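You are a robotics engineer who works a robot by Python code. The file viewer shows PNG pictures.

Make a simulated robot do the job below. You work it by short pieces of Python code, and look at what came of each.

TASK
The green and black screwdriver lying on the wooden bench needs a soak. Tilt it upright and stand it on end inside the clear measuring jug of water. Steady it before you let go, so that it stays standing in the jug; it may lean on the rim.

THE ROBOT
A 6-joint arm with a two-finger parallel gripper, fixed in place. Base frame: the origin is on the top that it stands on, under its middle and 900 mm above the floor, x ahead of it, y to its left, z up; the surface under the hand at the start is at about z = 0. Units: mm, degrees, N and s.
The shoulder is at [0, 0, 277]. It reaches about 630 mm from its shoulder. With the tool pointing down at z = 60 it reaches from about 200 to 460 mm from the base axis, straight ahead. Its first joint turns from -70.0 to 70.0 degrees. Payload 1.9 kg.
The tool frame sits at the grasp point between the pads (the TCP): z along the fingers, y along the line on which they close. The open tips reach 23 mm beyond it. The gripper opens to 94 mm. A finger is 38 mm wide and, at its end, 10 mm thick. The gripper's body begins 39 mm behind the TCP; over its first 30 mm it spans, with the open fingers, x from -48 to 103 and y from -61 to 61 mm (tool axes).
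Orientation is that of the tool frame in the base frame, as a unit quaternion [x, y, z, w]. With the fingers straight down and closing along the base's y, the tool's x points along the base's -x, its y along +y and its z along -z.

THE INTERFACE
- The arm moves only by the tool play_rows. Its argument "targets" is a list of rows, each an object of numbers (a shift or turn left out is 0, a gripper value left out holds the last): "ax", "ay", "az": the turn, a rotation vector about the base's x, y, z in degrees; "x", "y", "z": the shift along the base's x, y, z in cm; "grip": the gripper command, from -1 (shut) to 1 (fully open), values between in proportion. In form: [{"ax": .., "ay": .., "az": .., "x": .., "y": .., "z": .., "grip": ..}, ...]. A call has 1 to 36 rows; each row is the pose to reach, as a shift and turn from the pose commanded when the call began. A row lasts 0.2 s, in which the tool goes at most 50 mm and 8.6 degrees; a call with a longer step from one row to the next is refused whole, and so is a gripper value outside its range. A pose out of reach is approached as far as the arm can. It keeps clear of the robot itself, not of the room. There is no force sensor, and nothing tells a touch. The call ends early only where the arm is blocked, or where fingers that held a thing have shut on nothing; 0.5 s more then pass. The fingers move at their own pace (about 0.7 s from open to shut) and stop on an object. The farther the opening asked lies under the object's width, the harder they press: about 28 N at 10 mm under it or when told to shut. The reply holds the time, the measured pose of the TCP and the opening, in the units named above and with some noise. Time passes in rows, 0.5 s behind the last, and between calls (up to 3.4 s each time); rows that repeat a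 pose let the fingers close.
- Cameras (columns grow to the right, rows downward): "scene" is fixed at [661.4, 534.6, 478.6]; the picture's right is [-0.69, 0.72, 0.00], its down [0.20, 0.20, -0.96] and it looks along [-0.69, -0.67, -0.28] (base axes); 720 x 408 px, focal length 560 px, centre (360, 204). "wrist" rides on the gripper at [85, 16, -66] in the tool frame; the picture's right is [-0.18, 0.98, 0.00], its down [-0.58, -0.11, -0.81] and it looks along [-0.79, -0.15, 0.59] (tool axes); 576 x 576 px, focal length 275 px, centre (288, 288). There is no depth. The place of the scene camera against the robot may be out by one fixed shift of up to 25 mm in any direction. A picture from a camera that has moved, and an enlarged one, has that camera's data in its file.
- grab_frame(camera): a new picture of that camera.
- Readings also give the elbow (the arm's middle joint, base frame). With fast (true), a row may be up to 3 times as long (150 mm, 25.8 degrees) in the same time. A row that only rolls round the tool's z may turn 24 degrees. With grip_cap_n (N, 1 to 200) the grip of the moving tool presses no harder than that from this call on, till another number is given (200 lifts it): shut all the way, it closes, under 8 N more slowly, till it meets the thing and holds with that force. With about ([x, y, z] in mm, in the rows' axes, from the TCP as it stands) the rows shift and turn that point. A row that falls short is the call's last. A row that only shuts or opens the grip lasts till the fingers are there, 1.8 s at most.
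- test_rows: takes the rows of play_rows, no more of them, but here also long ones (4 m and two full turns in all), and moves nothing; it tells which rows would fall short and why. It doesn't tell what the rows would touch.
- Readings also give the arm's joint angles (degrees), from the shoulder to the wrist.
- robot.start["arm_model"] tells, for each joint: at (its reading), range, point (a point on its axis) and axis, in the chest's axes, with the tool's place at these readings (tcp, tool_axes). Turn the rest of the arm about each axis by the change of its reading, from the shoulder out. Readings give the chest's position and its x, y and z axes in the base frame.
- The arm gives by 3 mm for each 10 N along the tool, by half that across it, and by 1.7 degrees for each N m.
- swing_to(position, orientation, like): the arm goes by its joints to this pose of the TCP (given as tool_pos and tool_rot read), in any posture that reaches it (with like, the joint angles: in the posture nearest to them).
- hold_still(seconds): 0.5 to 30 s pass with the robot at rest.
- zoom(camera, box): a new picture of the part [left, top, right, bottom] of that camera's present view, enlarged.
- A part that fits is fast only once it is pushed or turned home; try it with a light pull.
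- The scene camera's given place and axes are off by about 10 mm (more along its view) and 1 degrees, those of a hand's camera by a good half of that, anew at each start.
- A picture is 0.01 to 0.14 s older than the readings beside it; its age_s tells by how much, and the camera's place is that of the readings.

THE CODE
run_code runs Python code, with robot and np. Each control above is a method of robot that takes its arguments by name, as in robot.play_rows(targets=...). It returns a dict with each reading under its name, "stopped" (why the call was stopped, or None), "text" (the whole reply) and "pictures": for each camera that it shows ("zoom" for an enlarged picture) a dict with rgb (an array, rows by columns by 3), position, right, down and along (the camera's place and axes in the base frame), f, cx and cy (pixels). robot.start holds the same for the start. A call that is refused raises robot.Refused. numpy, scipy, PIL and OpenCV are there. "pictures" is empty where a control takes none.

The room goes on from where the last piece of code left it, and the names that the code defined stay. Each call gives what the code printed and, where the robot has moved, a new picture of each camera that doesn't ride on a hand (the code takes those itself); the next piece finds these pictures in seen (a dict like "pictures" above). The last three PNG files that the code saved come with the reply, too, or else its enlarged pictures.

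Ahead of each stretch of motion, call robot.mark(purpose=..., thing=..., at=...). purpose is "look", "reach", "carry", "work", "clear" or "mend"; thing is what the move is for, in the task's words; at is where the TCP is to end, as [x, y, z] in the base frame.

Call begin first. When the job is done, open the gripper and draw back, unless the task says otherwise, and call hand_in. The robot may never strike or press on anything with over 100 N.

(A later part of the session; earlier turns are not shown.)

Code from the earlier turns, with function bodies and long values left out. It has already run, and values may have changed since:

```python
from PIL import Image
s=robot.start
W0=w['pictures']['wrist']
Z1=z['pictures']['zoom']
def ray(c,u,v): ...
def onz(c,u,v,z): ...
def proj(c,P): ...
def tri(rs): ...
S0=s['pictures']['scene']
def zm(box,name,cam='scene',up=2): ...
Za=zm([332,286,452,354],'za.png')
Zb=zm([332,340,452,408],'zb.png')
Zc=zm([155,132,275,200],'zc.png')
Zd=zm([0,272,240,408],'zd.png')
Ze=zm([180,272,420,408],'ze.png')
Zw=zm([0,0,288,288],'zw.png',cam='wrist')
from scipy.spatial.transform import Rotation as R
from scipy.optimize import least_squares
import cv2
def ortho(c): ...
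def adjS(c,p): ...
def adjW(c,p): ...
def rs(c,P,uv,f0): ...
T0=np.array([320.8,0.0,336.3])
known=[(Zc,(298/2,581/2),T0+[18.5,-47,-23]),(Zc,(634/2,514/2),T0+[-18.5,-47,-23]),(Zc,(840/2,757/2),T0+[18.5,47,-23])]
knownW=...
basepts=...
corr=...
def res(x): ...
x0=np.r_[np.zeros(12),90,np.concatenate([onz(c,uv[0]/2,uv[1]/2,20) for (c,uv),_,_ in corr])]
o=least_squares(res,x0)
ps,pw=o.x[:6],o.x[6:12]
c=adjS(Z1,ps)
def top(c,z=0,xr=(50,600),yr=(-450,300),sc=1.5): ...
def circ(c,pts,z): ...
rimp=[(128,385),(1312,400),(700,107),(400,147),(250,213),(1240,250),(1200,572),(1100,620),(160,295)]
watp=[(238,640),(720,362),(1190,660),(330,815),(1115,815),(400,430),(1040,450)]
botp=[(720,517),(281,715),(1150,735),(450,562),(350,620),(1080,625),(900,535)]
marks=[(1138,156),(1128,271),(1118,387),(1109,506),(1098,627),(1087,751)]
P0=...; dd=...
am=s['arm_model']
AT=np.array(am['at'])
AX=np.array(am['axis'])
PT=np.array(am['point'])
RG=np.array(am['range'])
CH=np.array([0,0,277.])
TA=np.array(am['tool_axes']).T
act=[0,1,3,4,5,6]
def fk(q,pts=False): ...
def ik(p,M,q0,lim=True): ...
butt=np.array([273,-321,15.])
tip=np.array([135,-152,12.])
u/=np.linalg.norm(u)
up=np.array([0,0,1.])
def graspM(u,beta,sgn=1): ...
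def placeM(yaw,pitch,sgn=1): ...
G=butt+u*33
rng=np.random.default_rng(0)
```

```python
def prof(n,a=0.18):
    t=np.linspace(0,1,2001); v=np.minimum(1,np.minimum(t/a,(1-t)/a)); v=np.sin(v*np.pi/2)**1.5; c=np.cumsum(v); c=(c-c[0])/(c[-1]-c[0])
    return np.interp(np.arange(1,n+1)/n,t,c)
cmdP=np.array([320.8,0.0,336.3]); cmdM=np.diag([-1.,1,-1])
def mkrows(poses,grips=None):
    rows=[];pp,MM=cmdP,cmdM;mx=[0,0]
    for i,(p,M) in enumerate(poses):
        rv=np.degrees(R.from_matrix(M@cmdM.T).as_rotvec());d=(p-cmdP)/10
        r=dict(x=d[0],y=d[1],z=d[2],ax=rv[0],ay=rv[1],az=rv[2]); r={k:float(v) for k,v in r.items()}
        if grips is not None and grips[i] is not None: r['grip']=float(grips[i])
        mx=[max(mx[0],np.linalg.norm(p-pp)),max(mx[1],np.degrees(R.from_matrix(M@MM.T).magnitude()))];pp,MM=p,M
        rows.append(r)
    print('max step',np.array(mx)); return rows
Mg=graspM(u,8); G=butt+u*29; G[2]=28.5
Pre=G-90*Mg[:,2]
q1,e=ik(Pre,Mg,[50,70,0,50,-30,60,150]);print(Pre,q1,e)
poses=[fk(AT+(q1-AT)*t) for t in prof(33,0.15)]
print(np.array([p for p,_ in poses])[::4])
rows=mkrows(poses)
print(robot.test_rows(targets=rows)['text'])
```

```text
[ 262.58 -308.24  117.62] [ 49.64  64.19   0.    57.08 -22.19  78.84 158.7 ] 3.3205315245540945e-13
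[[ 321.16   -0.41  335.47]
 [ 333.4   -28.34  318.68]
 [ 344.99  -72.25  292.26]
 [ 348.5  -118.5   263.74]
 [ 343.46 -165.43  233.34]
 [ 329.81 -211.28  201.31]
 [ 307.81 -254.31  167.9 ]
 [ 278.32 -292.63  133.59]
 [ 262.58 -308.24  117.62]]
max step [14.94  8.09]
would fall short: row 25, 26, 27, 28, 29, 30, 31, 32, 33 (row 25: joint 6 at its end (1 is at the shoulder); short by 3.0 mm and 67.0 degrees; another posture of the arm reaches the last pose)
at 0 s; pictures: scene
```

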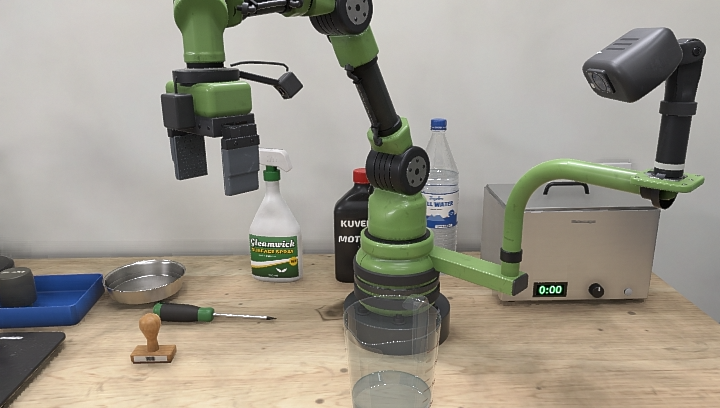

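```python
def mkrows(poses,grips=None):
    rows=[];pp,MM=cmdP,cmdM;mx=[0,0];prev=np.zeros(3)
    for i,(p,M) in enumerate(poses):
        rv=np.degrees(R.from_matrix(M@cmdM.T).as_rotvec());d=(p-cmdP)/10
        n=np.linalg.norm(rv)
        if n>1:
            alt=rv*(n-360)/n
            if np.linalg.norm(alt-prev)<np.linalg.norm(rv-prev): rv=alt
        prev=rv
        r=dict(x=d[0],y=d[1],z=d[2],ax=rv[0],ay=rv[1],az=rv[2]); r={k:float(v) for k,v in r.items()}
        if grips is not None and grips[i] is not None: r['grip']=float(grips[i])
        mx=[max(mx[0],np.linalg.norm(p-pp)),max(mx[1],np.degrees(R.from_matrix(M@MM.T).magnitude()))];pp,MM=p,M
        rows.append(r)
    print('max step',np.array(mx)); return rows
print([round(r['az']) for r in rows])
rows=mkrows(poses)
print([round(r['az']) for r in rows])
print(robot.test_rows(targets=rows)['text'])
```

```text
[-1, -3, -8, -15, -23, -31, -39, -47, -55, -63, -71, -79, -87, -95, -103, -111, -119, -127, -135, -143, -151, -159, -167, -176, 176, 168, 160, 152, 144, 137, 132, 130, 129]
max step [14.94  8.09]
[-1, -3, -8, -15, -23, -31, -39, -47, -55, -63, -71, -79, -87, -95, -103, -111, -119, -127, -135, -143, -151, -159, -167, -176, -184, -192, -200, -208, -215, -222, -227, -229, -230]
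every row is in reach
at 0 s; pictures: scene
```

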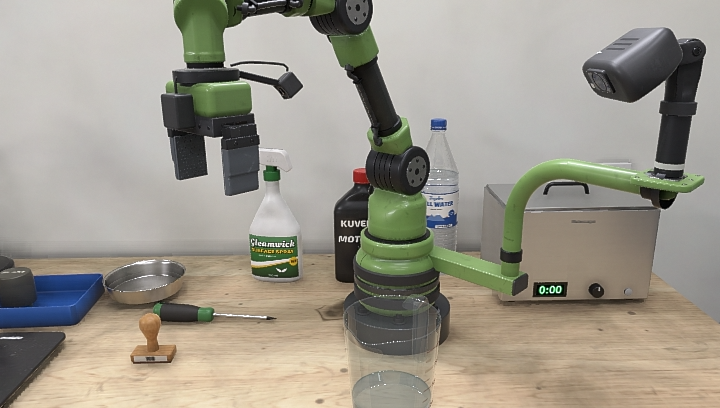

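```python
robot.mark(purpose='reach',thing='green and black screwdriver',at=[float(v) for v in G])
r=robot.play_rows(targets=rows); print(r['text'])
cmdP,cmdM=poses[-1]
w=robot.grab_frame(camera='wrist'); W1=w['pictures']['wrist']; rd1=w
print({k:v for k,v in W1.items() if k!='rgb'}); print(cmdP,R.from_matrix(cmdM).as_quat())
Image.fromarray(W1['rgb']).resize((1152,1152),Image.LANCZOS).save('w1.png')
Zw1=zm([120,20,420,320],'zw1.png',cam='wrist')
Zs1=zm([90,205,300,324],'zs1.png')
```

```text
t: 7.0
tool_pos: [262.1, -308.9, 117.6]
tool_rot: [0.902, -0.426, -0.062, -0.03]
opening: 93.9
joint angles: [49.6, 64.1, 0.0, 57.4, -22.0, 78.5, 158.7]
elbow: [159.4, -186.4, 372.6]
joints allow a turn about the tool's z of: [10.0, -330.0]
chest position: [-0.7, 0.2, 277.1]
chest axes: [[1.0, 0.0, 0.0], [0.0, 1.0, 0.0], [0.0, 0.0, 1.0]]
{'position': array([ 310.2, -392.2,  171.1]), 'right': array([-0.88, -0.48,  0.03]), 'down': array([-0.21,  0.43,  0.88]), 'along': array([-0.43,  0.77, -0.48]), 'f': 275.2, 'cx': 288.0, 'cy': 288.0, 'age_s': 0.026}
[ 262.58 -308.24  117.62] [ 0.9  -0.43 -0.06 -0.03]
at 7 s; pictures: scene, w1.png, zw1.png, zs1.png
```

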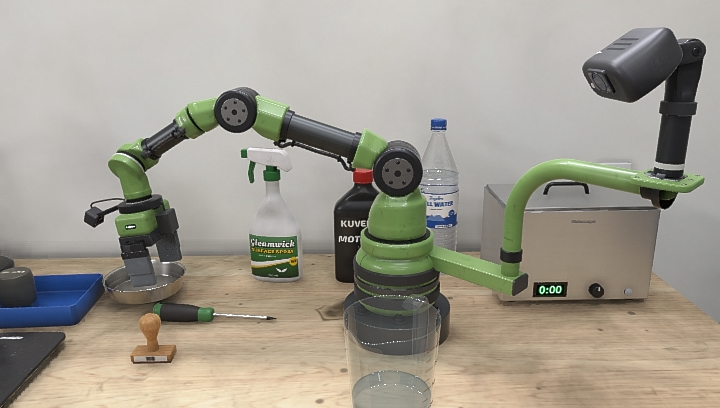

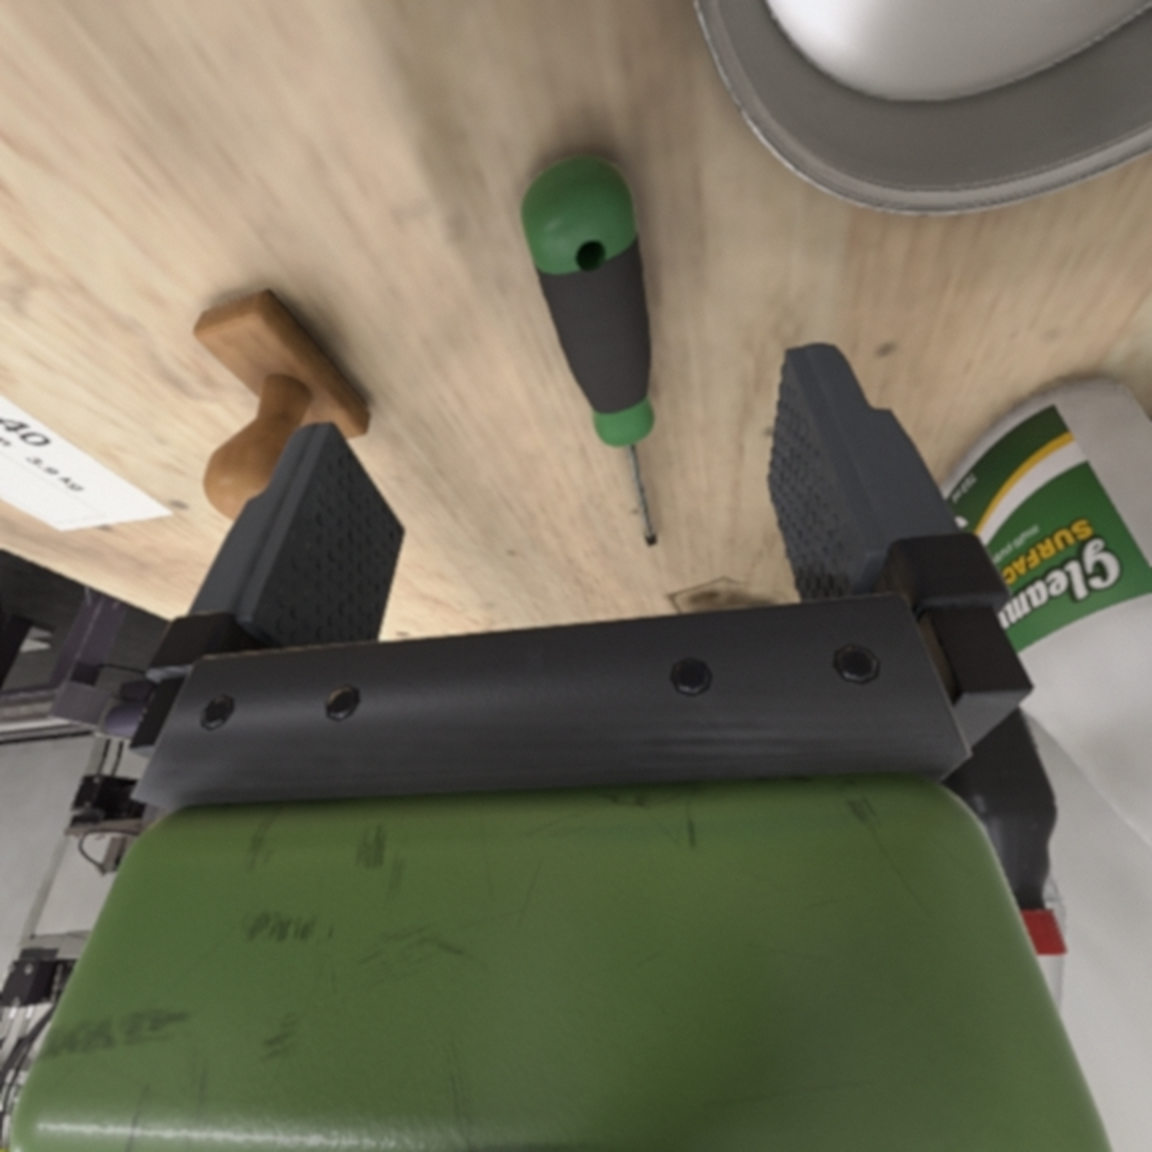

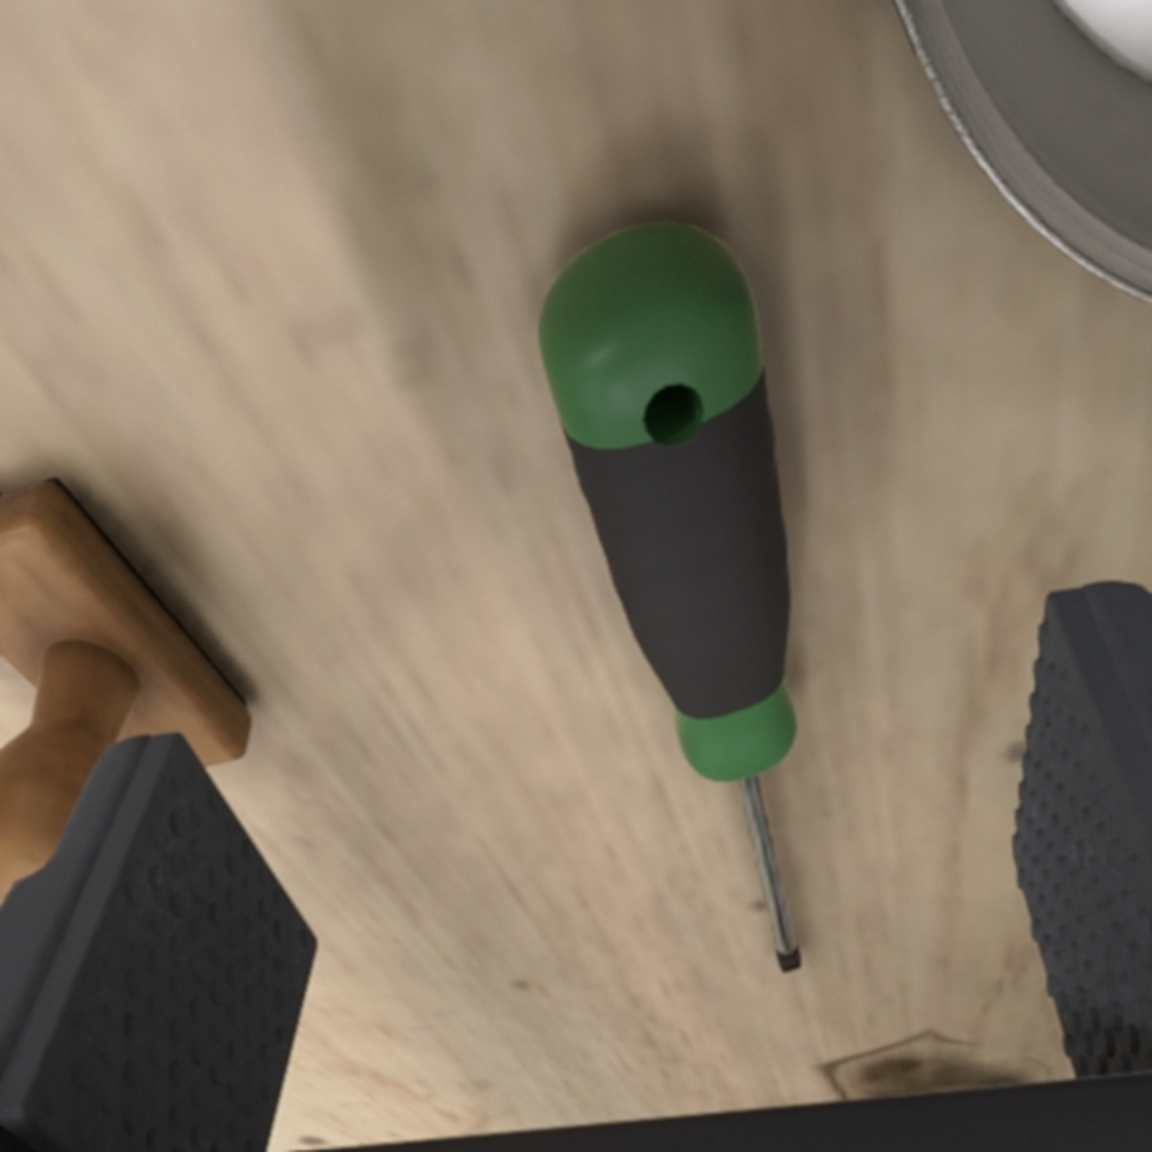

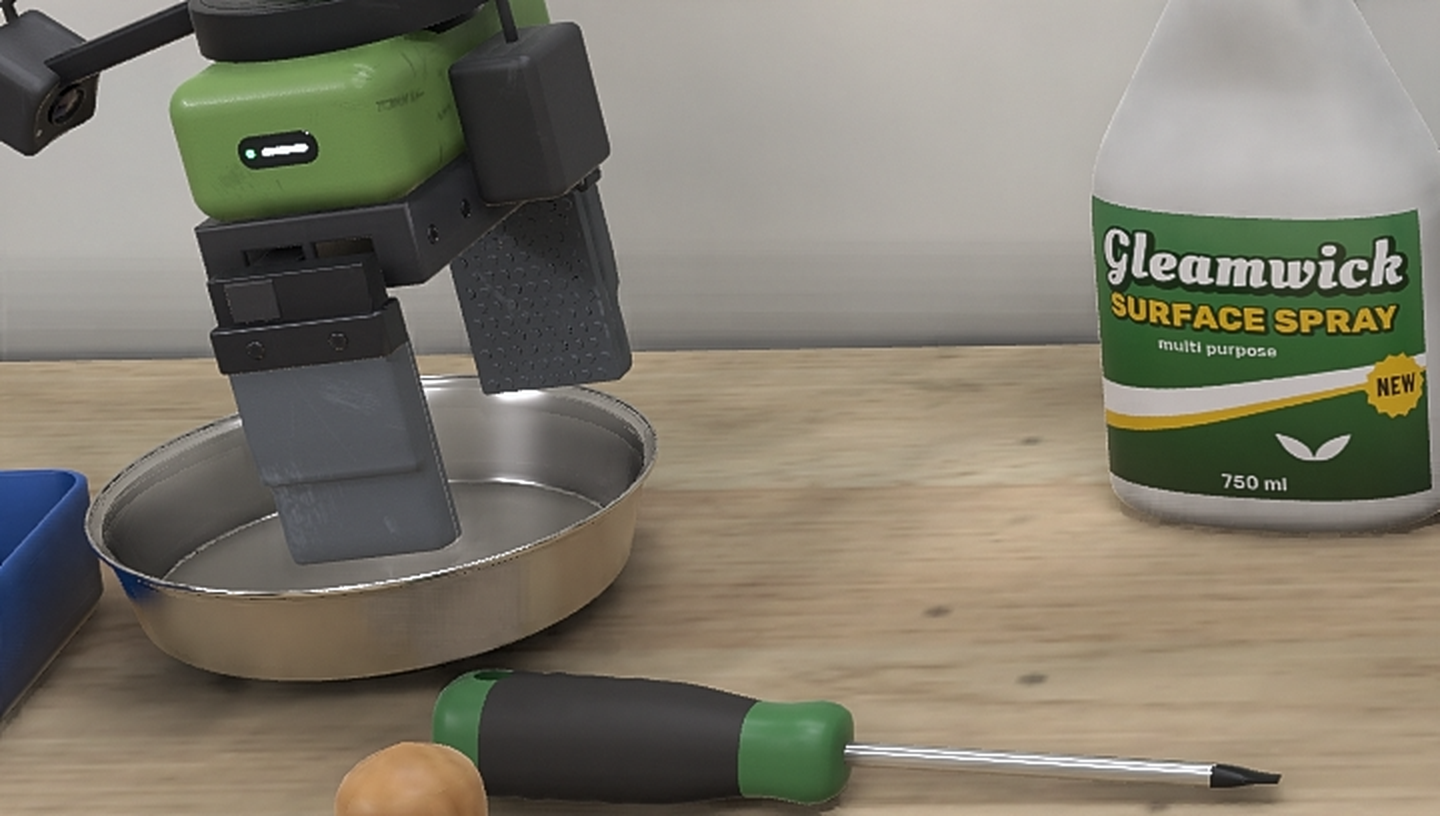

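```python
def tp(rd,v): return np.array(rd['tool_pos'])+R.from_quat(rd['tool_rot']).apply(v)
KN=[(c,(2*uv[0],2*uv[1]),P,'s') for c,uv,P in known]+[(c,(2*uv[0],2*uv[1]),P,'w') for c,uv,P in knownW]
KN+=[(Zs1,(484,395),tp(rd1,[18.5,47,23]),'s'),(Zs1,(620,379),tp(rd1,[-18.5,47,23]),'s'),(Zs1,(461,540),tp(rd1,[-18.5,-47,23]),'s')]
CO={f'c{i}':([(a[0],a[1],'s'),(b[0],b[1],'w')],zp) for i,(a,b,zp) in enumerate(corr)}
z0=(0,0.7)
CO.update(hole=([(Zs1,(493,675),'s'),(Zw1,(674,414),'w')],None),tip=([(Zs1,(1281,778),'s'),(Zw1,(791,968),'w')],None),
 k1=([(Zs1,(937,611),'s'),(W1,(884,349),'w')],z0),k2=([(Ze,(500,459),'s'),(Zw1,(520,985),'w')],z0),k3=([(Ze,(982,590),'s'),(Zw1,(312,1141),'w')],z0),
 k4=([(Ze,(815,226),'s'),(Zw1,(930,1032),'w')],z0),k5=([(Ze,(860,290),'s'),(Zw1,(824,1067),'w')],z0),k6=([(Ze,(472,301),'s'),(Zw1,(757,905),'w')],z0),
 k7=([(Zw,(955,431),'w'),(W1,(177,504),'w')],z0),k8=([(Zw,(989,435),'w'),(W1,(172,514),'w')],z0))
def bundle():
    names=list(CO)
    def res(x):
        ps,pw,Rb=x[:6],x[6:12],x[12]; r=[]; cache={}
        def A(c,k):
            if id(c) not in cache: cache[id(c)]=adjS(c,ps) if k=='s' else adjW(c,pw)
            return cache[id(c)]
        r+=list(ps[:3]/15)+list(ps[3:]/0.7)+list(pw[:3]/4)+list(pw[3:]/0.45)
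        for c,uv,P,k in KN: r+=list(rs(A(c,k),P,np.array(uv)/2,560 if k=='s' else 275)/(0.7 if k=='s' else 2))
        for c,uv in basepts:
            P=onz(A(c,'s'),uv[0]/2,uv[1]/2,0); r.append((np.hypot(P[0],P[1])-Rb)/0.7)
        for i,n in enumerate(names):
            P=x[13+3*i:16+3*i]; obs,zp=CO[n]
            for c,uv,k in obs: r+=list(rs(A(c,k),P,np.array(uv)/2,560 if k=='s' else 275)/(0.6 if k=='s' else 1))
            if zp: r.append((P[2]-zp[0])/zp[1])
        return np.array(r)
    x0=np.r_[ps,pw,88,np.concatenate([tri([ray(adjS(c,ps) if k=='s' else adjW(c,pw),uv[0]/2,uv[1]/2) for c,uv,k in CO[n][0]])[0] for n in names])]
    o=least_squares(res,x0,loss='soft_l1',f_scale=2)
    print(o.x[:13],'\nsd',np.sqrt(np.diag(np.linalg.inv(o.jac.T@o.jac)))[:13],'\nrms',np.sqrt(np.mean(o.fun**2)),'max',np.abs(o.fun).max())
    return o.x[:6],o.x[6:12],dict(zip(names,o.x[13:].reshape(-1,3)))
ps,pw,PP=bundle()
for k,v in PP.items(): print(k,v)
c=adjW(Zw1,pw)
for a,b in [((566,432),(765,368)),((622,605),(790,570)),((677,712),(783,685))]:
    A,B=onz(c,a[0]/2,a[1]/2,15),onz(c,b[0]/2,b[1]/2,15);print((A+B)/2,np.linalg.norm(A-B))
print('butt',onz(adjS(Zs1,ps),432/2,722/2,15))
for z in (140,146,150): print('rim',z,circ(adjS(Za,ps),rimp,z))
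```

```text
Traceback (most recent call last):
  File "code11", line 4, in <module>
    KN+=[(Zs1,(484,395),tp(rd1,[18.5,47,23]),'s'),(Zs1,(620,379),tp(rd1,[-18.5,47,23]),'s'),(Zs1,(461,540),tp(rd1,[-18.5,-47,23]),'s')]
                        ~~^^^^^^^^^^^^^^^^^^
  File "code11", line 2, in tp
    def tp(rd,v): return np.array(rd['tool_pos'])+R.from_quat(rd['tool_rot']).apply(v)
                                  ~~^^^^^^^^^^^^
KeyError: 'tool_pos'
at 7 s; pictures: none, as the robot has not moved
```

```python
rd1=r
KN=[(c,(2*uv[0],2*uv[1]),P,'s') for c,uv,P in known]+[(c,(2*uv[0],2*uv[1]),P,'w') for c,uv,P in knownW]
KN+=[(Zs1,(484,395),tp(rd1,[18.5,47,23]),'s'),(Zs1,(620,379),tp(rd1,[-18.5,47,23]),'s'),(Zs1,(461,540),tp(rd1,[-18.5,-47,23]),'s')]
CO={f'c{i}':([(a[0],a[1],'s'),(b[0],b[1],'w')],zp) for i,(a,b,zp) in enumerate(corr)}
z0=(0,0.7)
CO.update(hole=([(Zs1,(493,675),'s'),(Zw1,(674,414),'w')],None),tip=([(Zs1,(1281,778),'s'),(Zw1,(791,968),'w')],None),
 k1=([(Zs1,(937,611),'s'),(W1,(884,349),'w')],z0),k2=([(Ze,(500,459),'s'),(Zw1,(520,985),'w')],z0),k3=([(Ze,(982,590),'s'),(Zw1,(312,1141),'w')],z0),
 k4=([(Ze,(815,226),'s'),(Zw1,(930,1032),'w')],z0),k5=([(Ze,(860,290),'s'),(Zw1,(824,1067),'w')],z0),k6=([(Ze,(472,301),'s'),(Zw1,(757,905),'w')],z0),
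 k7=([(Zw,(955,431),'w'),(W1,(177,504),'w')],z0),k8=([(Zw,(989,435),'w'),(W1,(172,514),'w')],z0))
def bundle():
    names=list(CO)
    def res(x):
        ps,pw,Rb=x[:6],x[6:12],x[12]; r=[]; cache={}
        def A(c,k):
            if id(c) not in cache: cache[id(c)]=adjS(c,ps) if k=='s' else adjW(c,pw)
            return cache[id(c)]
        r+=list(ps[:3]/15)+list(ps[3:]/0.7)+list(pw[:3]/4)+list(pw[3:]/0.45)
        for c,uv,P,k in KN: r+=list(rs(A(c,k),P,np.array(uv)/2,560 if k=='s' else 275)/(0.7 if k=='s' else 2))
        for c,uv in basepts:
            P=onz(A(c,'s'),uv[0]/2,uv[1]/2,0); r.append((np.hypot(P[0],P[1])-Rb)/0.7)
        for i,n in enumerate(names):
            P=x[13+3*i:16+3*i]; obs,zp=CO[n]
            for c,uv,k in obs: r+=list(rs(A(c,k),P,np.array(uv)/2,560 if k=='s' else 275)/(0.6 if k=='s' else 1))
            if zp: r.append((P[2]-zp[0])/zp[1])
        return np.array(r)
    x0=np.r_[ps,pw,88,np.concatenate([tri([ray(adjS(c,ps) if k=='s' else adjW(c,pw),uv[0]/2,uv[1]/2) for c,uv,k in CO[n][0]])[0] for n in names])]
    o=least_squares(res,x0,loss='soft_l1',f_scale=2)
    print(o.x[:13],'\nsd',np.sqrt(np.diag(np.linalg.inv(o.jac.T@o.jac)))[:13],'\nrms',np.sqrt(np.mean(o.fun**2)),'max',np.abs(o.fun).max())
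    return o.x[:6],o.x[6:12],dict(zip(names,o.x[13:].reshape(-1,3)))
ps,pw,PP=bundle()
for k,v in PP.items(): print(k,v)
c=adjW(Zw1,pw)
for a,b in [((566,432),(765,368)),((622,605),(790,570)),((677,712),(783,685))]:
    A,B=onz(c,a[0]/2,a[1]/2,15),onz(c,b[0]/2,b[1]/2,15);print((A+B)/2,np.linalg.norm(A-B))
print('butt',onz(adjS(Zs1,ps),432/2,722/2,15))
for z in (140,146,150): print('rim',z,circ(adjS(Za,ps),rimp,z))
```

```text
[-11.59  16.15  -5.38  -0.38  -0.61   0.15   3.65   7.5   -5.12  -0.12
  -0.07  -0.41  87.85] 
sd [1.41 1.98 1.48 0.11 0.1  0.12 0.76 0.77 0.87 0.16 0.21 0.17 0.74] 
rms 4.185230648547968 max 44.396596198791926
c0 [ 329.04 -208.58   62.83]
c1 [ 298.75 -195.96   17.11]
c2 [ 317.85 -176.77   18.73]
c3 [ 359.49 -218.8    17.93]
c4 [ 455.96 -390.57   19.88]
c5 [ 484.3  -347.56   19.36]
hole [ 257.35 -317.93   31.07]
tip [ 124.96 -167.21    4.6 ]
k1 [ 125.08 -324.3    -0.17]
k2 [ 195.18 -111.43   -0.06]
k3 [154.01  28.15   0.4 ]
k4 [  50.17 -149.31    0.02]
k5 [  67.98 -109.49    0.11]
k6 [ 150.19 -186.03    0.11]
k7 [376.6  -76.24  -0.12]
k8 [379.58 -65.04   0.05]
[ 254.56 -310.67   15.  ] 32.52966624284007
[ 230.42 -284.08   15.  ] 31.74031700621249
[ 211.36 -263.02   15.  ] 22.820542785611565
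butt [ 266.51 -336.18   15.  ]
rim 140 (array([175.98, 141.56,  61.09]), np.float64(0.799415924592715))
rim 146 (array([184.51, 148.93,  59.99]), np.float64(0.7850214607200314))
rim 150 (array([190.2 , 153.84,  59.26]), np.float64(0.7754251510281236))
at 7 s; pictures: none, as the robot has not moved
```

```python
def AA(c,k): return adjS(c,ps) if k=='s' else adjW(c,pw)
def report():
    for c,uv,P,k in KN: print('KN',k,uv,rs(AA(c,k),P,np.array(uv)/2,560 if k=='s' else 275))
    for n,(obs,zp) in CO.items(): print(n,PP[n],[rs(AA(c,k),PP[n],np.array(uv)/2,560 if k=='s' else 275) for c,uv,k in obs])
report()
print({k:v for k,v in Zw1.items() if k!='rgb'},Zw1['rgb'].shape);print({k:v for k,v in Zs1.items() if k!='rgb'},Zs1['rgb'].shape)
kw=dict(xr=(20,480),yr=(-420,60),sc=1.6)
Image.fromarray(np.hstack([top(adjS(S0,ps),**kw),top(adjW(W1,pw),**kw)])).save('t1.png')
```

```text
KN s (298.0, 581.0) [0.36 0.11]
KN s (634.0, 514.0) [0.12 0.07]
KN s (840.0, 757.0) [-0.28 -0.13]
KN w (663.0, 843.0) [ 1.15 -1.84]
KN w (812.0, 1055.0) [-0.04  0.43]
KN w (784.0, 349.0) [-0.52 -0.51]
KN w (766.0, 482.0) [-0.54  1.54]
KN s (484, 395) [ 0.09 -0.12]
KN s (620, 379) [-0.03 -0.04]
KN s (461, 540) [ 0.54 -1.25]
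c0 [ 329.04 -208.58   62.83] [array([-0.06, -0.03]), array([ 0.07, -0.13])]
c1 [ 298.75 -195.96   17.11] [array([0.16, 0.06]), array([-0.16,  0.28])]
c2 [ 317.85 -176.77   18.73] [array([0.21, 0.09]), array([-0.23,  0.41])]
c3 [ 359.49 -218.8    17.93] [array([0.08, 0.04]), array([-0.1 ,  0.19])]
c4 [ 455.96 -390.57   19.88] [array([-0.16,  0.08]), array([-0.04, -0.71])]
c5 [ 484.3  -347.56   19.36] [array([-0.05,  0.16]), array([-0.21, -0.29])]
hole [ 257.35 -317.93   31.07] [array([-0.07,  0.05]), array([0.06, 0.05])]
tip [ 124.96 -167.21    4.6 ] [array([-0.08,  0.14]), array([0.19, 0.26])]
k1 [ 125.08 -324.3    -0.17] [array([-0.23,  0.02]), array([0.14, 0.36])]
k2 [ 195.18 -111.43   -0.06] [array([ 0.04, -0.1 ]), array([-0.15, -0.06])]
k3 [154.01  28.15   0.4 ] [array([-0.4 ,  1.33]), array([44.4 ,  1.83])]
k4 [  50.17 -149.31    0.02] [array([ 0.09, -0.19]), array([-0.25, -0.43])]
k5 [  67.98 -109.49    0.11] [array([ 0.14, -0.15]), array([-0.28, -0.72])]
k6 [ 150.19 -186.03    0.11] [array([-0.12,  0.35]), array([0.4, 0.3])]
k7 [376.6  -76.24  -0.12] [array([-0.22, -0.29]), array([-0.34,  0.29])]
k8 [379.58 -65.04   0.05] [array([-0.01, -0.45]), array([-0.33, -0.07])]
{'position': array([ 310.2, -392.2,  171.1]), 'right': array([-0.88, -0.48,  0.03]), 'down': array([-0.21,  0.43,  0.88]), 'along': array([-0.43,  0.77, -0.48]), 'f': 528.4, 'cx': 322.6, 'cy': 514.6, 'age_s': 0.026} (576, 576, 3)
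{'position': array([661.4, 534.6, 478.6]), 'right': array([-0.69,  0.72,  0.  ]), 'down': array([ 0.2 ,  0.2 , -0.96]), 'along': array([-0.69, -0.67, -0.28]), 'f': 1921.7, 'cx': 925.7, 'cy': -3.4, 'age_s': 0.051} (408, 720, 3)
at 7 s; pictures: t1.png
```

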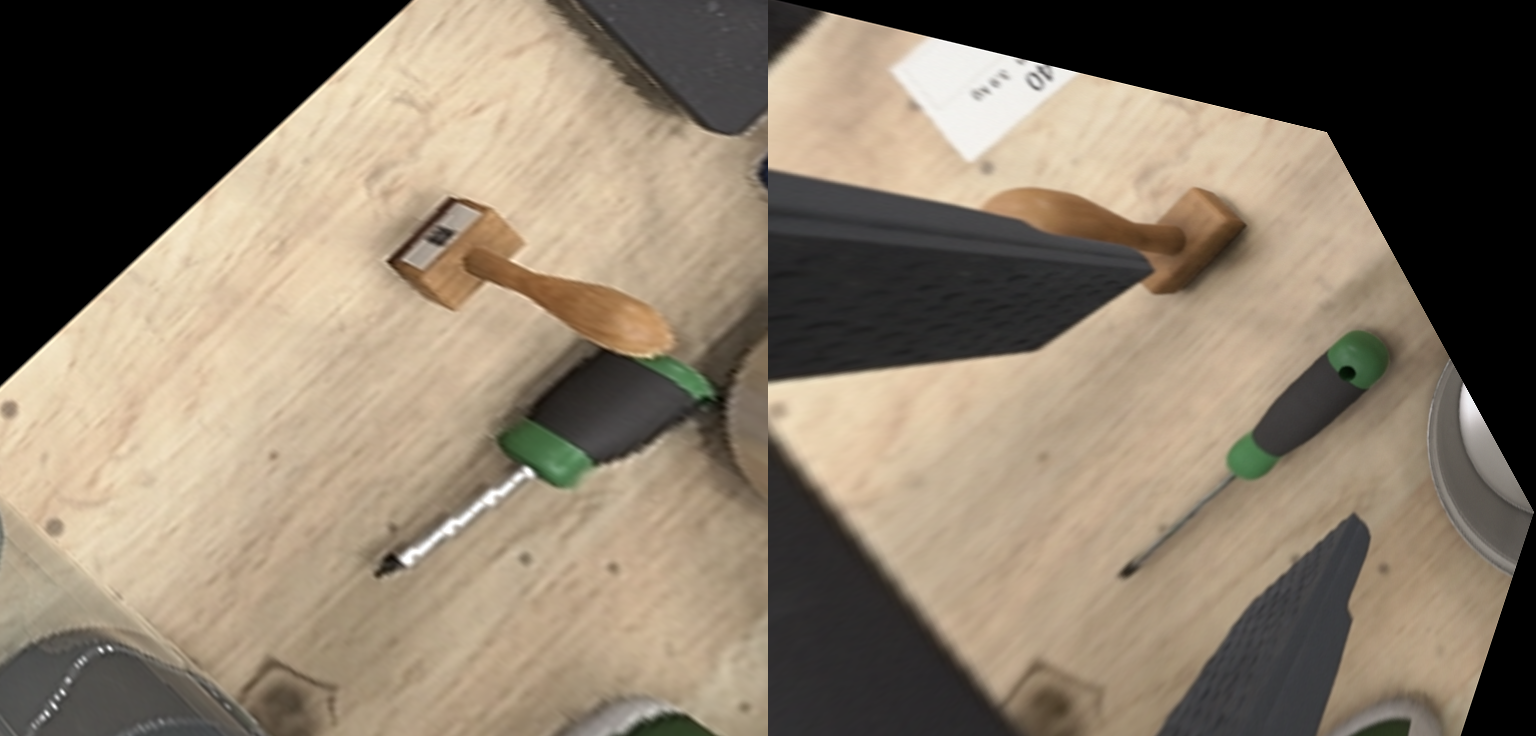

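```python
CO['k3']=([(Ze,(838,775),'s'),(Zw1,(312,1141),'w')],z0)
ps,pw,PP=bundle()
print(PP['hole'],PP['tip'])
def plane(c,pts):
    D=np.array([ray(c,u/2,v/2)[1] for u,v in pts]); n=np.linalg.svd(D)[2][-1]; return n,c['position']
def midray(c,a,b):
    d=ray(c,a[0]/2,a[1]/2)[1]+ray(c,b[0]/2,b[1]/2)[1]; return 2*proj(c,c['position']+100*d)
def hit(c,uv,pl):
    p,d=ray(c,uv[0]/2,uv[1]/2); n,p0=pl; return p+d*((p0-p)@n)/(d@n)
cw=adjW(Zw1,pw); cs=adjS(Zs1,ps)
pl=plane(cw,[midray(cw,(566,432),(765,368)),midray(cw,(622,605),(790,570)),midray(cw,(677,712),(783,685)),(751,780),(791,968)])
for n,uv in dict(butt=(432,728),cap=(495,730),mid=(620,741),neck=(745,749),shaft=(848,749),blade=(1212,775),tip=(1281,779)).items(): print(n,hit(cs,uv,pl))
butt=hit(cs,(432,724),pl);tip=hit(cs,(1281,779),pl);print(np.linalg.norm(tip-butt),(tip-butt)/np.linalg.norm(tip-butt))
dish=circ(cs,[(85,525),(657,440),(280,597),(480,560),(230,413),(620,400),(130,575)],33);print(dish)
print(circ(adjW(W1,pw),[(696,5),(740,112),(830,194),(930,214),(1050,192),(1150,152)],33))
```

```text
[-12.05  15.74  -5.    -0.33  -0.61   0.17   4.     7.31  -4.64  -0.15
  -0.25  -0.31  87.62] 
sd [1.38 1.94 1.46 0.1  0.1  0.12 0.73 0.74 0.85 0.16 0.19 0.16 0.72] 
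rms 0.5255620749487221 max 2.1625076089287445
[ 257.23 -317.73   30.96] [ 125.34 -166.71    4.73]
butt [ 270.04 -328.22   17.24]
cap [ 259.18 -316.16   16.8 ]
mid [ 237.89 -292.24   14.04]
neck [ 216.54 -268.36   12.09]
shaft [ 198.77 -248.77   12.25]
blade [ 136.95 -179.55    5.88]
tip [ 125.24 -166.47    4.92]
217.41940787949315 [-0.67  0.74 -0.06]
(array([ 222.18, -455.43,   76.49]), np.float64(1.8559429512733914))
(array([ 224.17, -438.01,   78.63]), np.float64(0.18015723747014079))
at 7 s; pictures: none, as the robot has not moved
```

```python
from scipy.spatial.transform import Slerp
def sl(M0,M1,t): return R.from_rotvec(R.from_matrix(M1@M0.T).as_rotvec()*t).as_matrix()@M0
def ss(t): t=np.clip(t,0,1); return t*t*(3-2*t)
u=tip-butt;u[2]=0;u/=np.linalg.norm(u)
Mg=graspM(u,8); G=butt+u*31; G[2]=28.5
print(G,ik(G,Mg,q1))
poses=[]
for t in prof(9,0.35):
    k=ss(t/0.65); p=cmdP+(G-cmdP)*np.array([k,k,t]); poses.append((p,sl(cmdM,Mg,k)))
grips=[0.064]*9+[-1]; poses.append(poses[-1])
rows=mkrows(poses,grips)
tt=robot.test_rows(targets=rows)['text'];print(tt)
if 'every row' in tt:
    robot.mark(purpose='reach',thing='green and black screwdriver',at=[float(v) for v in G])
    rd2=robot.play_rows(targets=rows); print(rd2['text'],rd2['stopped']); cmdP,cmdM=poses[-1]
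    W2=robot.grab_frame(camera='wrist')['pictures']['wrist']; Image.fromarray(W2['rgb']).resize((1152,1152),Image.LANCZOS).save('w2.png')
    Zs2=zm([90,225,300,344],'zs2.png')
```

```text
[ 249.23 -305.12   28.5 ] (array([ 50.62,  75.48,   0.  ,  58.89, -17.4 ,  62.77, 160.88]), np.float64(2.4886110907671036e-13))
max step [15.2   0.93]
every row is in reach
t: 10.1
tool_pos: [249.6, -304.1, 28.1]
tool_rot: [0.911, -0.407, -0.063, -0.029]
opening: 32.9
joint angles: [50.6, 75.5, 0.0, 59.1, -17.2, 62.5, 161.0]
elbow: [162.0, -196.0, 318.3]
joints allow a turn about the tool's z of: [10.0, -330.0]
chest position: [-0.7, 0.2, 277.1]
chest axes: [[1.0, 0.0, 0.0], [0.0, 1.0, 0.0], [0.0, 0.0, 1.0]] None
at 10 s; pictures: scene, w2.png, zs2.png
```

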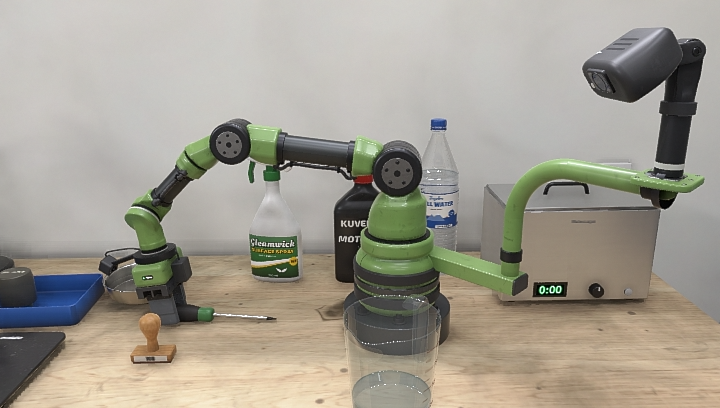

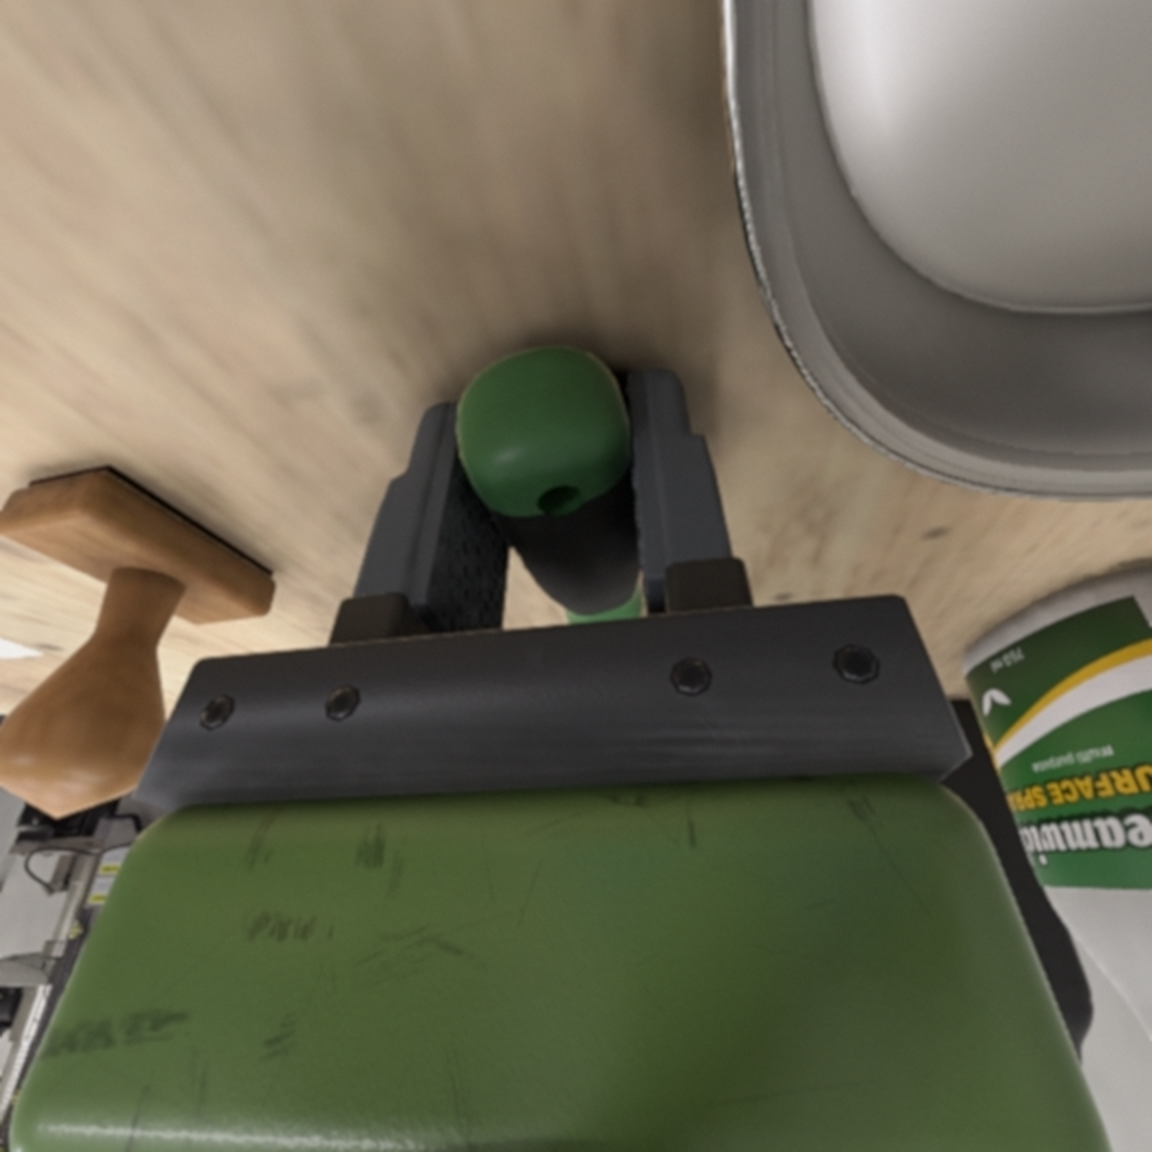

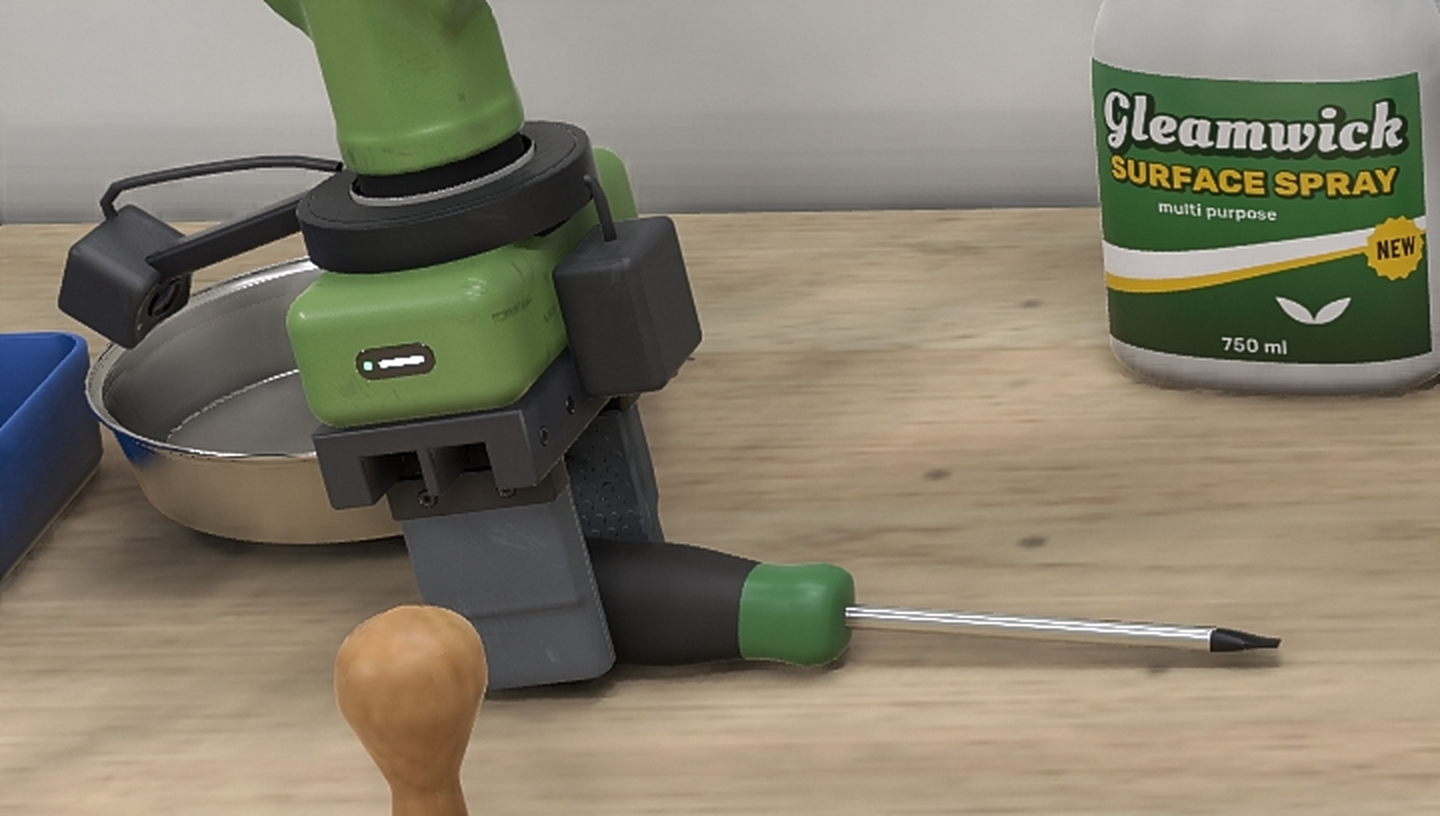

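```python
M2=R.from_quat(rd2['tool_rot']).as_matrix();P2=np.array(rd2['tool_pos'])
tipT=M2.T@(tip-P2);buttT=M2.T@(butt-P2);print(tipT,buttT)
axT=(buttT-tipT)/np.linalg.norm(buttT-tipT);b0=np.degrees(np.arctan2(-axT[2],axT[0]));print(b0)
JC=circ(adjS(Za,ps),rimp,146)[0];print(JC)
def hdir(y): return np.array([np.cos(np.radians(y)),np.sin(np.radians(y)),0])
def poseTip(tp_,yaw,lean):
    M=placeM(yaw,b0+lean); return np.array(tp_)-M@tipT,M
for yaw in (100,110,120,130):
    for lean,z,off in ((0,185,0),(10,185,-10),(10,100,-10),(20,6,-12)):
        p,M=poseTip(np.r_[JC[:2],z]+off*hdir(yaw),yaw,lean); print(yaw,lean,z,p,*ik(p,M,[-15,30,0,120,50,90,-10]))
```

```text
[-180.5     0.85   48.61] [32.57  0.99  5.33]
11.482199901677609
[184.1  148.59  59.97]
100 0 185 [185.29 136.91 371.56] [  6.48   6.7    0.   128.05  32.56 114.19   5.31] 3.4847877801792257e-13
100 10 185 [181.37 159.14 370.76] [ -1.68   1.68   0.   125.15  36.81 100.63  21.76] 2.4196698675986566e-13
100 10 100 [181.37 159.14 285.76] [ -1.68  16.45   0.   137.02  46.81  88.67   1.25] 1.2802019420985055e-13
100 20 6 [176.17 188.62 185.32] [-13.53  35.4    0.   140.82  72.39  68.53 -14.38] 3.499070110473846e-11
110 0 185 [187.3  137.29 371.56] [  3.88  12.2    0.   120.32  22.53 122.96   0.42] 1.3422856388674647e-11
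110 10 185 [179.58 158.5  370.76] [ -3.07   6.73   0.   118.88  27.33 110.05  15.49] 1.7348378762568705e-13
110 10 100 [179.58 158.5  285.76] [ -3.07  20.11   0.   130.11  36.22  95.11   0.22] 1.4141781177169556e-13
110 20 6 [169.34 186.64 185.32] [-13.61  36.46   0.   135.69  59.6   70.17 -10.32] 8.616797414878462e-14
120 0 185 [189.21 138.02 371.56] [  0.78  17.33   0.   112.46  11.86 132.64  -5.67] 1.5477657370391568e-13
120 10 185 [177.93 157.57 370.76] [ -5.14  11.47   0.   112.43  17.58 119.61   8.66] 2.3162844589506044e-12
120 10 100 [177.93 157.57 285.76] [ -5.14  23.67   0.   123.21  26.25 102.09  -1.89] 1.0197261815687785e-13
120 20 6 [162.96 183.5  185.32] [-14.41  37.74   0.   130.56  47.66  73.35  -7.69] 1.775451254268932e-13
130 0 185 [190.97 139.07 371.56] [ -2.65  22.17   0.   104.57  -0.55 144.1  -14.07] 1.1456320530649133e-13
130 10 185 [176.46 156.36 370.76] [ -7.69  15.93   0.   105.92   7.06 129.73   0.69] 1.2418998847715833e-13
130 10 100 [176.46 156.36 285.76] [ -7.69  27.1    0.   116.44  16.53 109.56  -5.17] 2.6587352789146704e-12
130 20 6 [157.22 179.29 185.32] [-15.76  39.17   0.   125.52  36.64  77.58  -6.59] 2.121479037477577e-12
at 10 s; pictures: none, as the robot has not moved
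```

```python
from math import comb
def bez(C,t): n=len(C)-1; return sum(comb(n,i)*t**i*(1-t)**(n-i)*np.array(C[i],float) for i in range(n+1))
M1=R.from_quat(rd1['tool_rot']).as_matrix(); cw1=adjW(W1,pw)
camT=M1.T@(cw1['position']-np.array(rd1['tool_pos'])); camR=M1.T@ortho(cw1)
def wcam(p,M):
    A=M@camR; return dict(position=p+M@camT,right=A[:,0],down=A[:,1],along=A[:,2],f=275.2,cx=288,cy=288)
def ring(c,r,z,n=48): a=np.linspace(0,2*np.pi,n); return np.stack([c[0]+r*np.cos(a),c[1]+r*np.sin(a),np.full(n,z)],-1)
yaw0=np.degrees(np.arctan2(u[1],u[0]))
Pa,Ma=poseTip(np.r_[JC[:2],185]-10*hdir(120),120,8)
C=[G,G+[5,-5,170],[330,-150,340],[245,20,375],Pa]
def carry(t):
    k=ss((t-0.04)/0.85); return bez(C,t),placeM(yaw0+(120-yaw0)*ss((t-.3)/.7),82+(b0+8-82)*k)
q=np.array(rd2['joint angles']);im=W2['rgb'].copy()
for t in np.linspace(0,1,21):
    p,M=carry(t);q,e=ik(p,M,q);tpp=p+M@tipT
    print(round(t,2),p,'tip',tpp,round(np.hypot(*tpp[:2])),round(np.hypot(*(tpp[:2]-JC[:2]))),q.round(),round(e,1))
    if round(t*20)%2==0 and t>.25:
        col=tuple(int(v) for v in cv2.applyColorMap(np.uint8([[t*255]]),cv2.COLORMAP_HSV)[0,0])
        for rr,z in ((60,146),(50,0)):
            uv=proj(wcam(p,M),ring(JC,rr,z)); cv2.polylines(im,[uv.astype(np.int32)],True,col,1)
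            cv2.putText(im,f'{t:.1f}',tuple(int(v) for v in uv.mean(0)),0,.4,col)
Image.fromarray(im).resize((1152,1152)).save('sim.png')
```

```text
0.0 [ 249.23 -305.12   28.5 ] tip [ 364.51 -432.75  -44.76] 566 609 [ 56.  64.   0. 101. 164.  -2. 172.] 108.6
0.05 [ 251.18 -303.72   62.03] tip [ 366.44 -431.32  -11.3 ] 566 608 [ 55.  58.   0. 105. 164.  -3. 172.] 114.2
0.1 [ 254.6  -297.83   94.49] tip [ 369.1  -424.59   18.57] 563 602 [ 55.  52.   0. 108. 164.  -5. 172.] 123.0
0.15 [ 258.87 -287.87  125.67] tip [ 371.56 -412.6    43.89] 555 592 [ 54.  47.   0. 112. 164.  -7. 172.] 135.4
0.2 [ 263.47 -274.29  155.4 ] tip [ 373.21 -395.72   65.1 ] 544 576 [ 53.  42.   0. 115. 164. -10. 172.] 150.7
0.25 [ 267.92 -257.49  183.51] tip [ 373.49 -374.26   82.69] 529 556 [ 51.  37.   0. 117. 164. -14. 172.] 168.5
0.3 [ 271.79 -237.85  209.87] tip [ 371.89 -348.5    97.26] 510 531 [ 50.  32.   0. 120. 164. -18. 172.] 188.1
0.35 [ 274.74 -215.77  234.36] tip [ 367.74 -319.11  109.39] 487 502 [ 48.  28.   0. 122. 164. -23. 172.] 209.4
0.4 [ 276.48 -191.6   256.91] tip [ 360.68 -286.64  119.71] 461 470 [ 46.  25.   0. 124. 164. -27. 172.] 232.1
0.45 [ 276.78 -165.69  277.42] tip [ 350.9  -251.42  128.77] 432 433 [ 45.  21.   0. 126. 164. -31. 172.] 255.6
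0.5 [ 275.46 -138.35  295.87] tip [ 338.75 -213.89  137.02] 401 394 [ 44.  19.   0. 129. 164. -35. 172.] 279.3
0.55 [ 272.43 -109.92  312.21] tip [ 324.71 -174.59  144.8 ] 369 352 [ 44.  16.   0. 132. 164. -38. 172.] 302.5
0.6 [267.63 -80.68 326.45] tip [ 309.28 -134.22  152.26] 337 309 [ 44.  15.   0. 137. 164. -39. 172.] 324.6
0.65 [261.1  -50.92 338.61] tip [293.01 -93.54 159.42] 308 265 [ 48.  14.   0. 145. 164. -36. 172.] 344.3
0.7 [252.9  -20.89 348.72] tip [276.39 -53.39 166.14] 281 222 [ 51.  16.   0. 147. 164. -43. 172.] 360.7
0.75 [243.18   9.14 356.84] tip [259.9  -14.62 172.18] 260 180 [ 58.  19.   0. 147. 164. -52. 172.] 374.3
0.8 [232.16  38.96 363.07] tip [243.96  21.92 177.29] 245 140 [ 68.  23.   0. 147. 164. -61. 172.] 384.5
0.85 [220.08  68.34 367.49] tip [228.98  55.4  181.22] 236 103 [ 68.  29.   0. 147. 164. -61. 172.] 392.6
0.9 [207.29  97.08 370.25] tip [215.35  85.16 183.87] 232 71 [ 68.  50.   0. 147. 164. -50. 172.] 399.5
0.95 [194.17 125.01 371.49] tip [202.13 113.02 185.11] 232 40 [ 68. 118.   0. 147. 164. -12. 172.] 394.0
1.0 [181.17 151.94 371.38] tip [189.1  139.93 185.  ] 235 10 [ 68. 118.   0. 147. 164. -12. 172.] 385.7
at 10 s; pictures: sim.png
```

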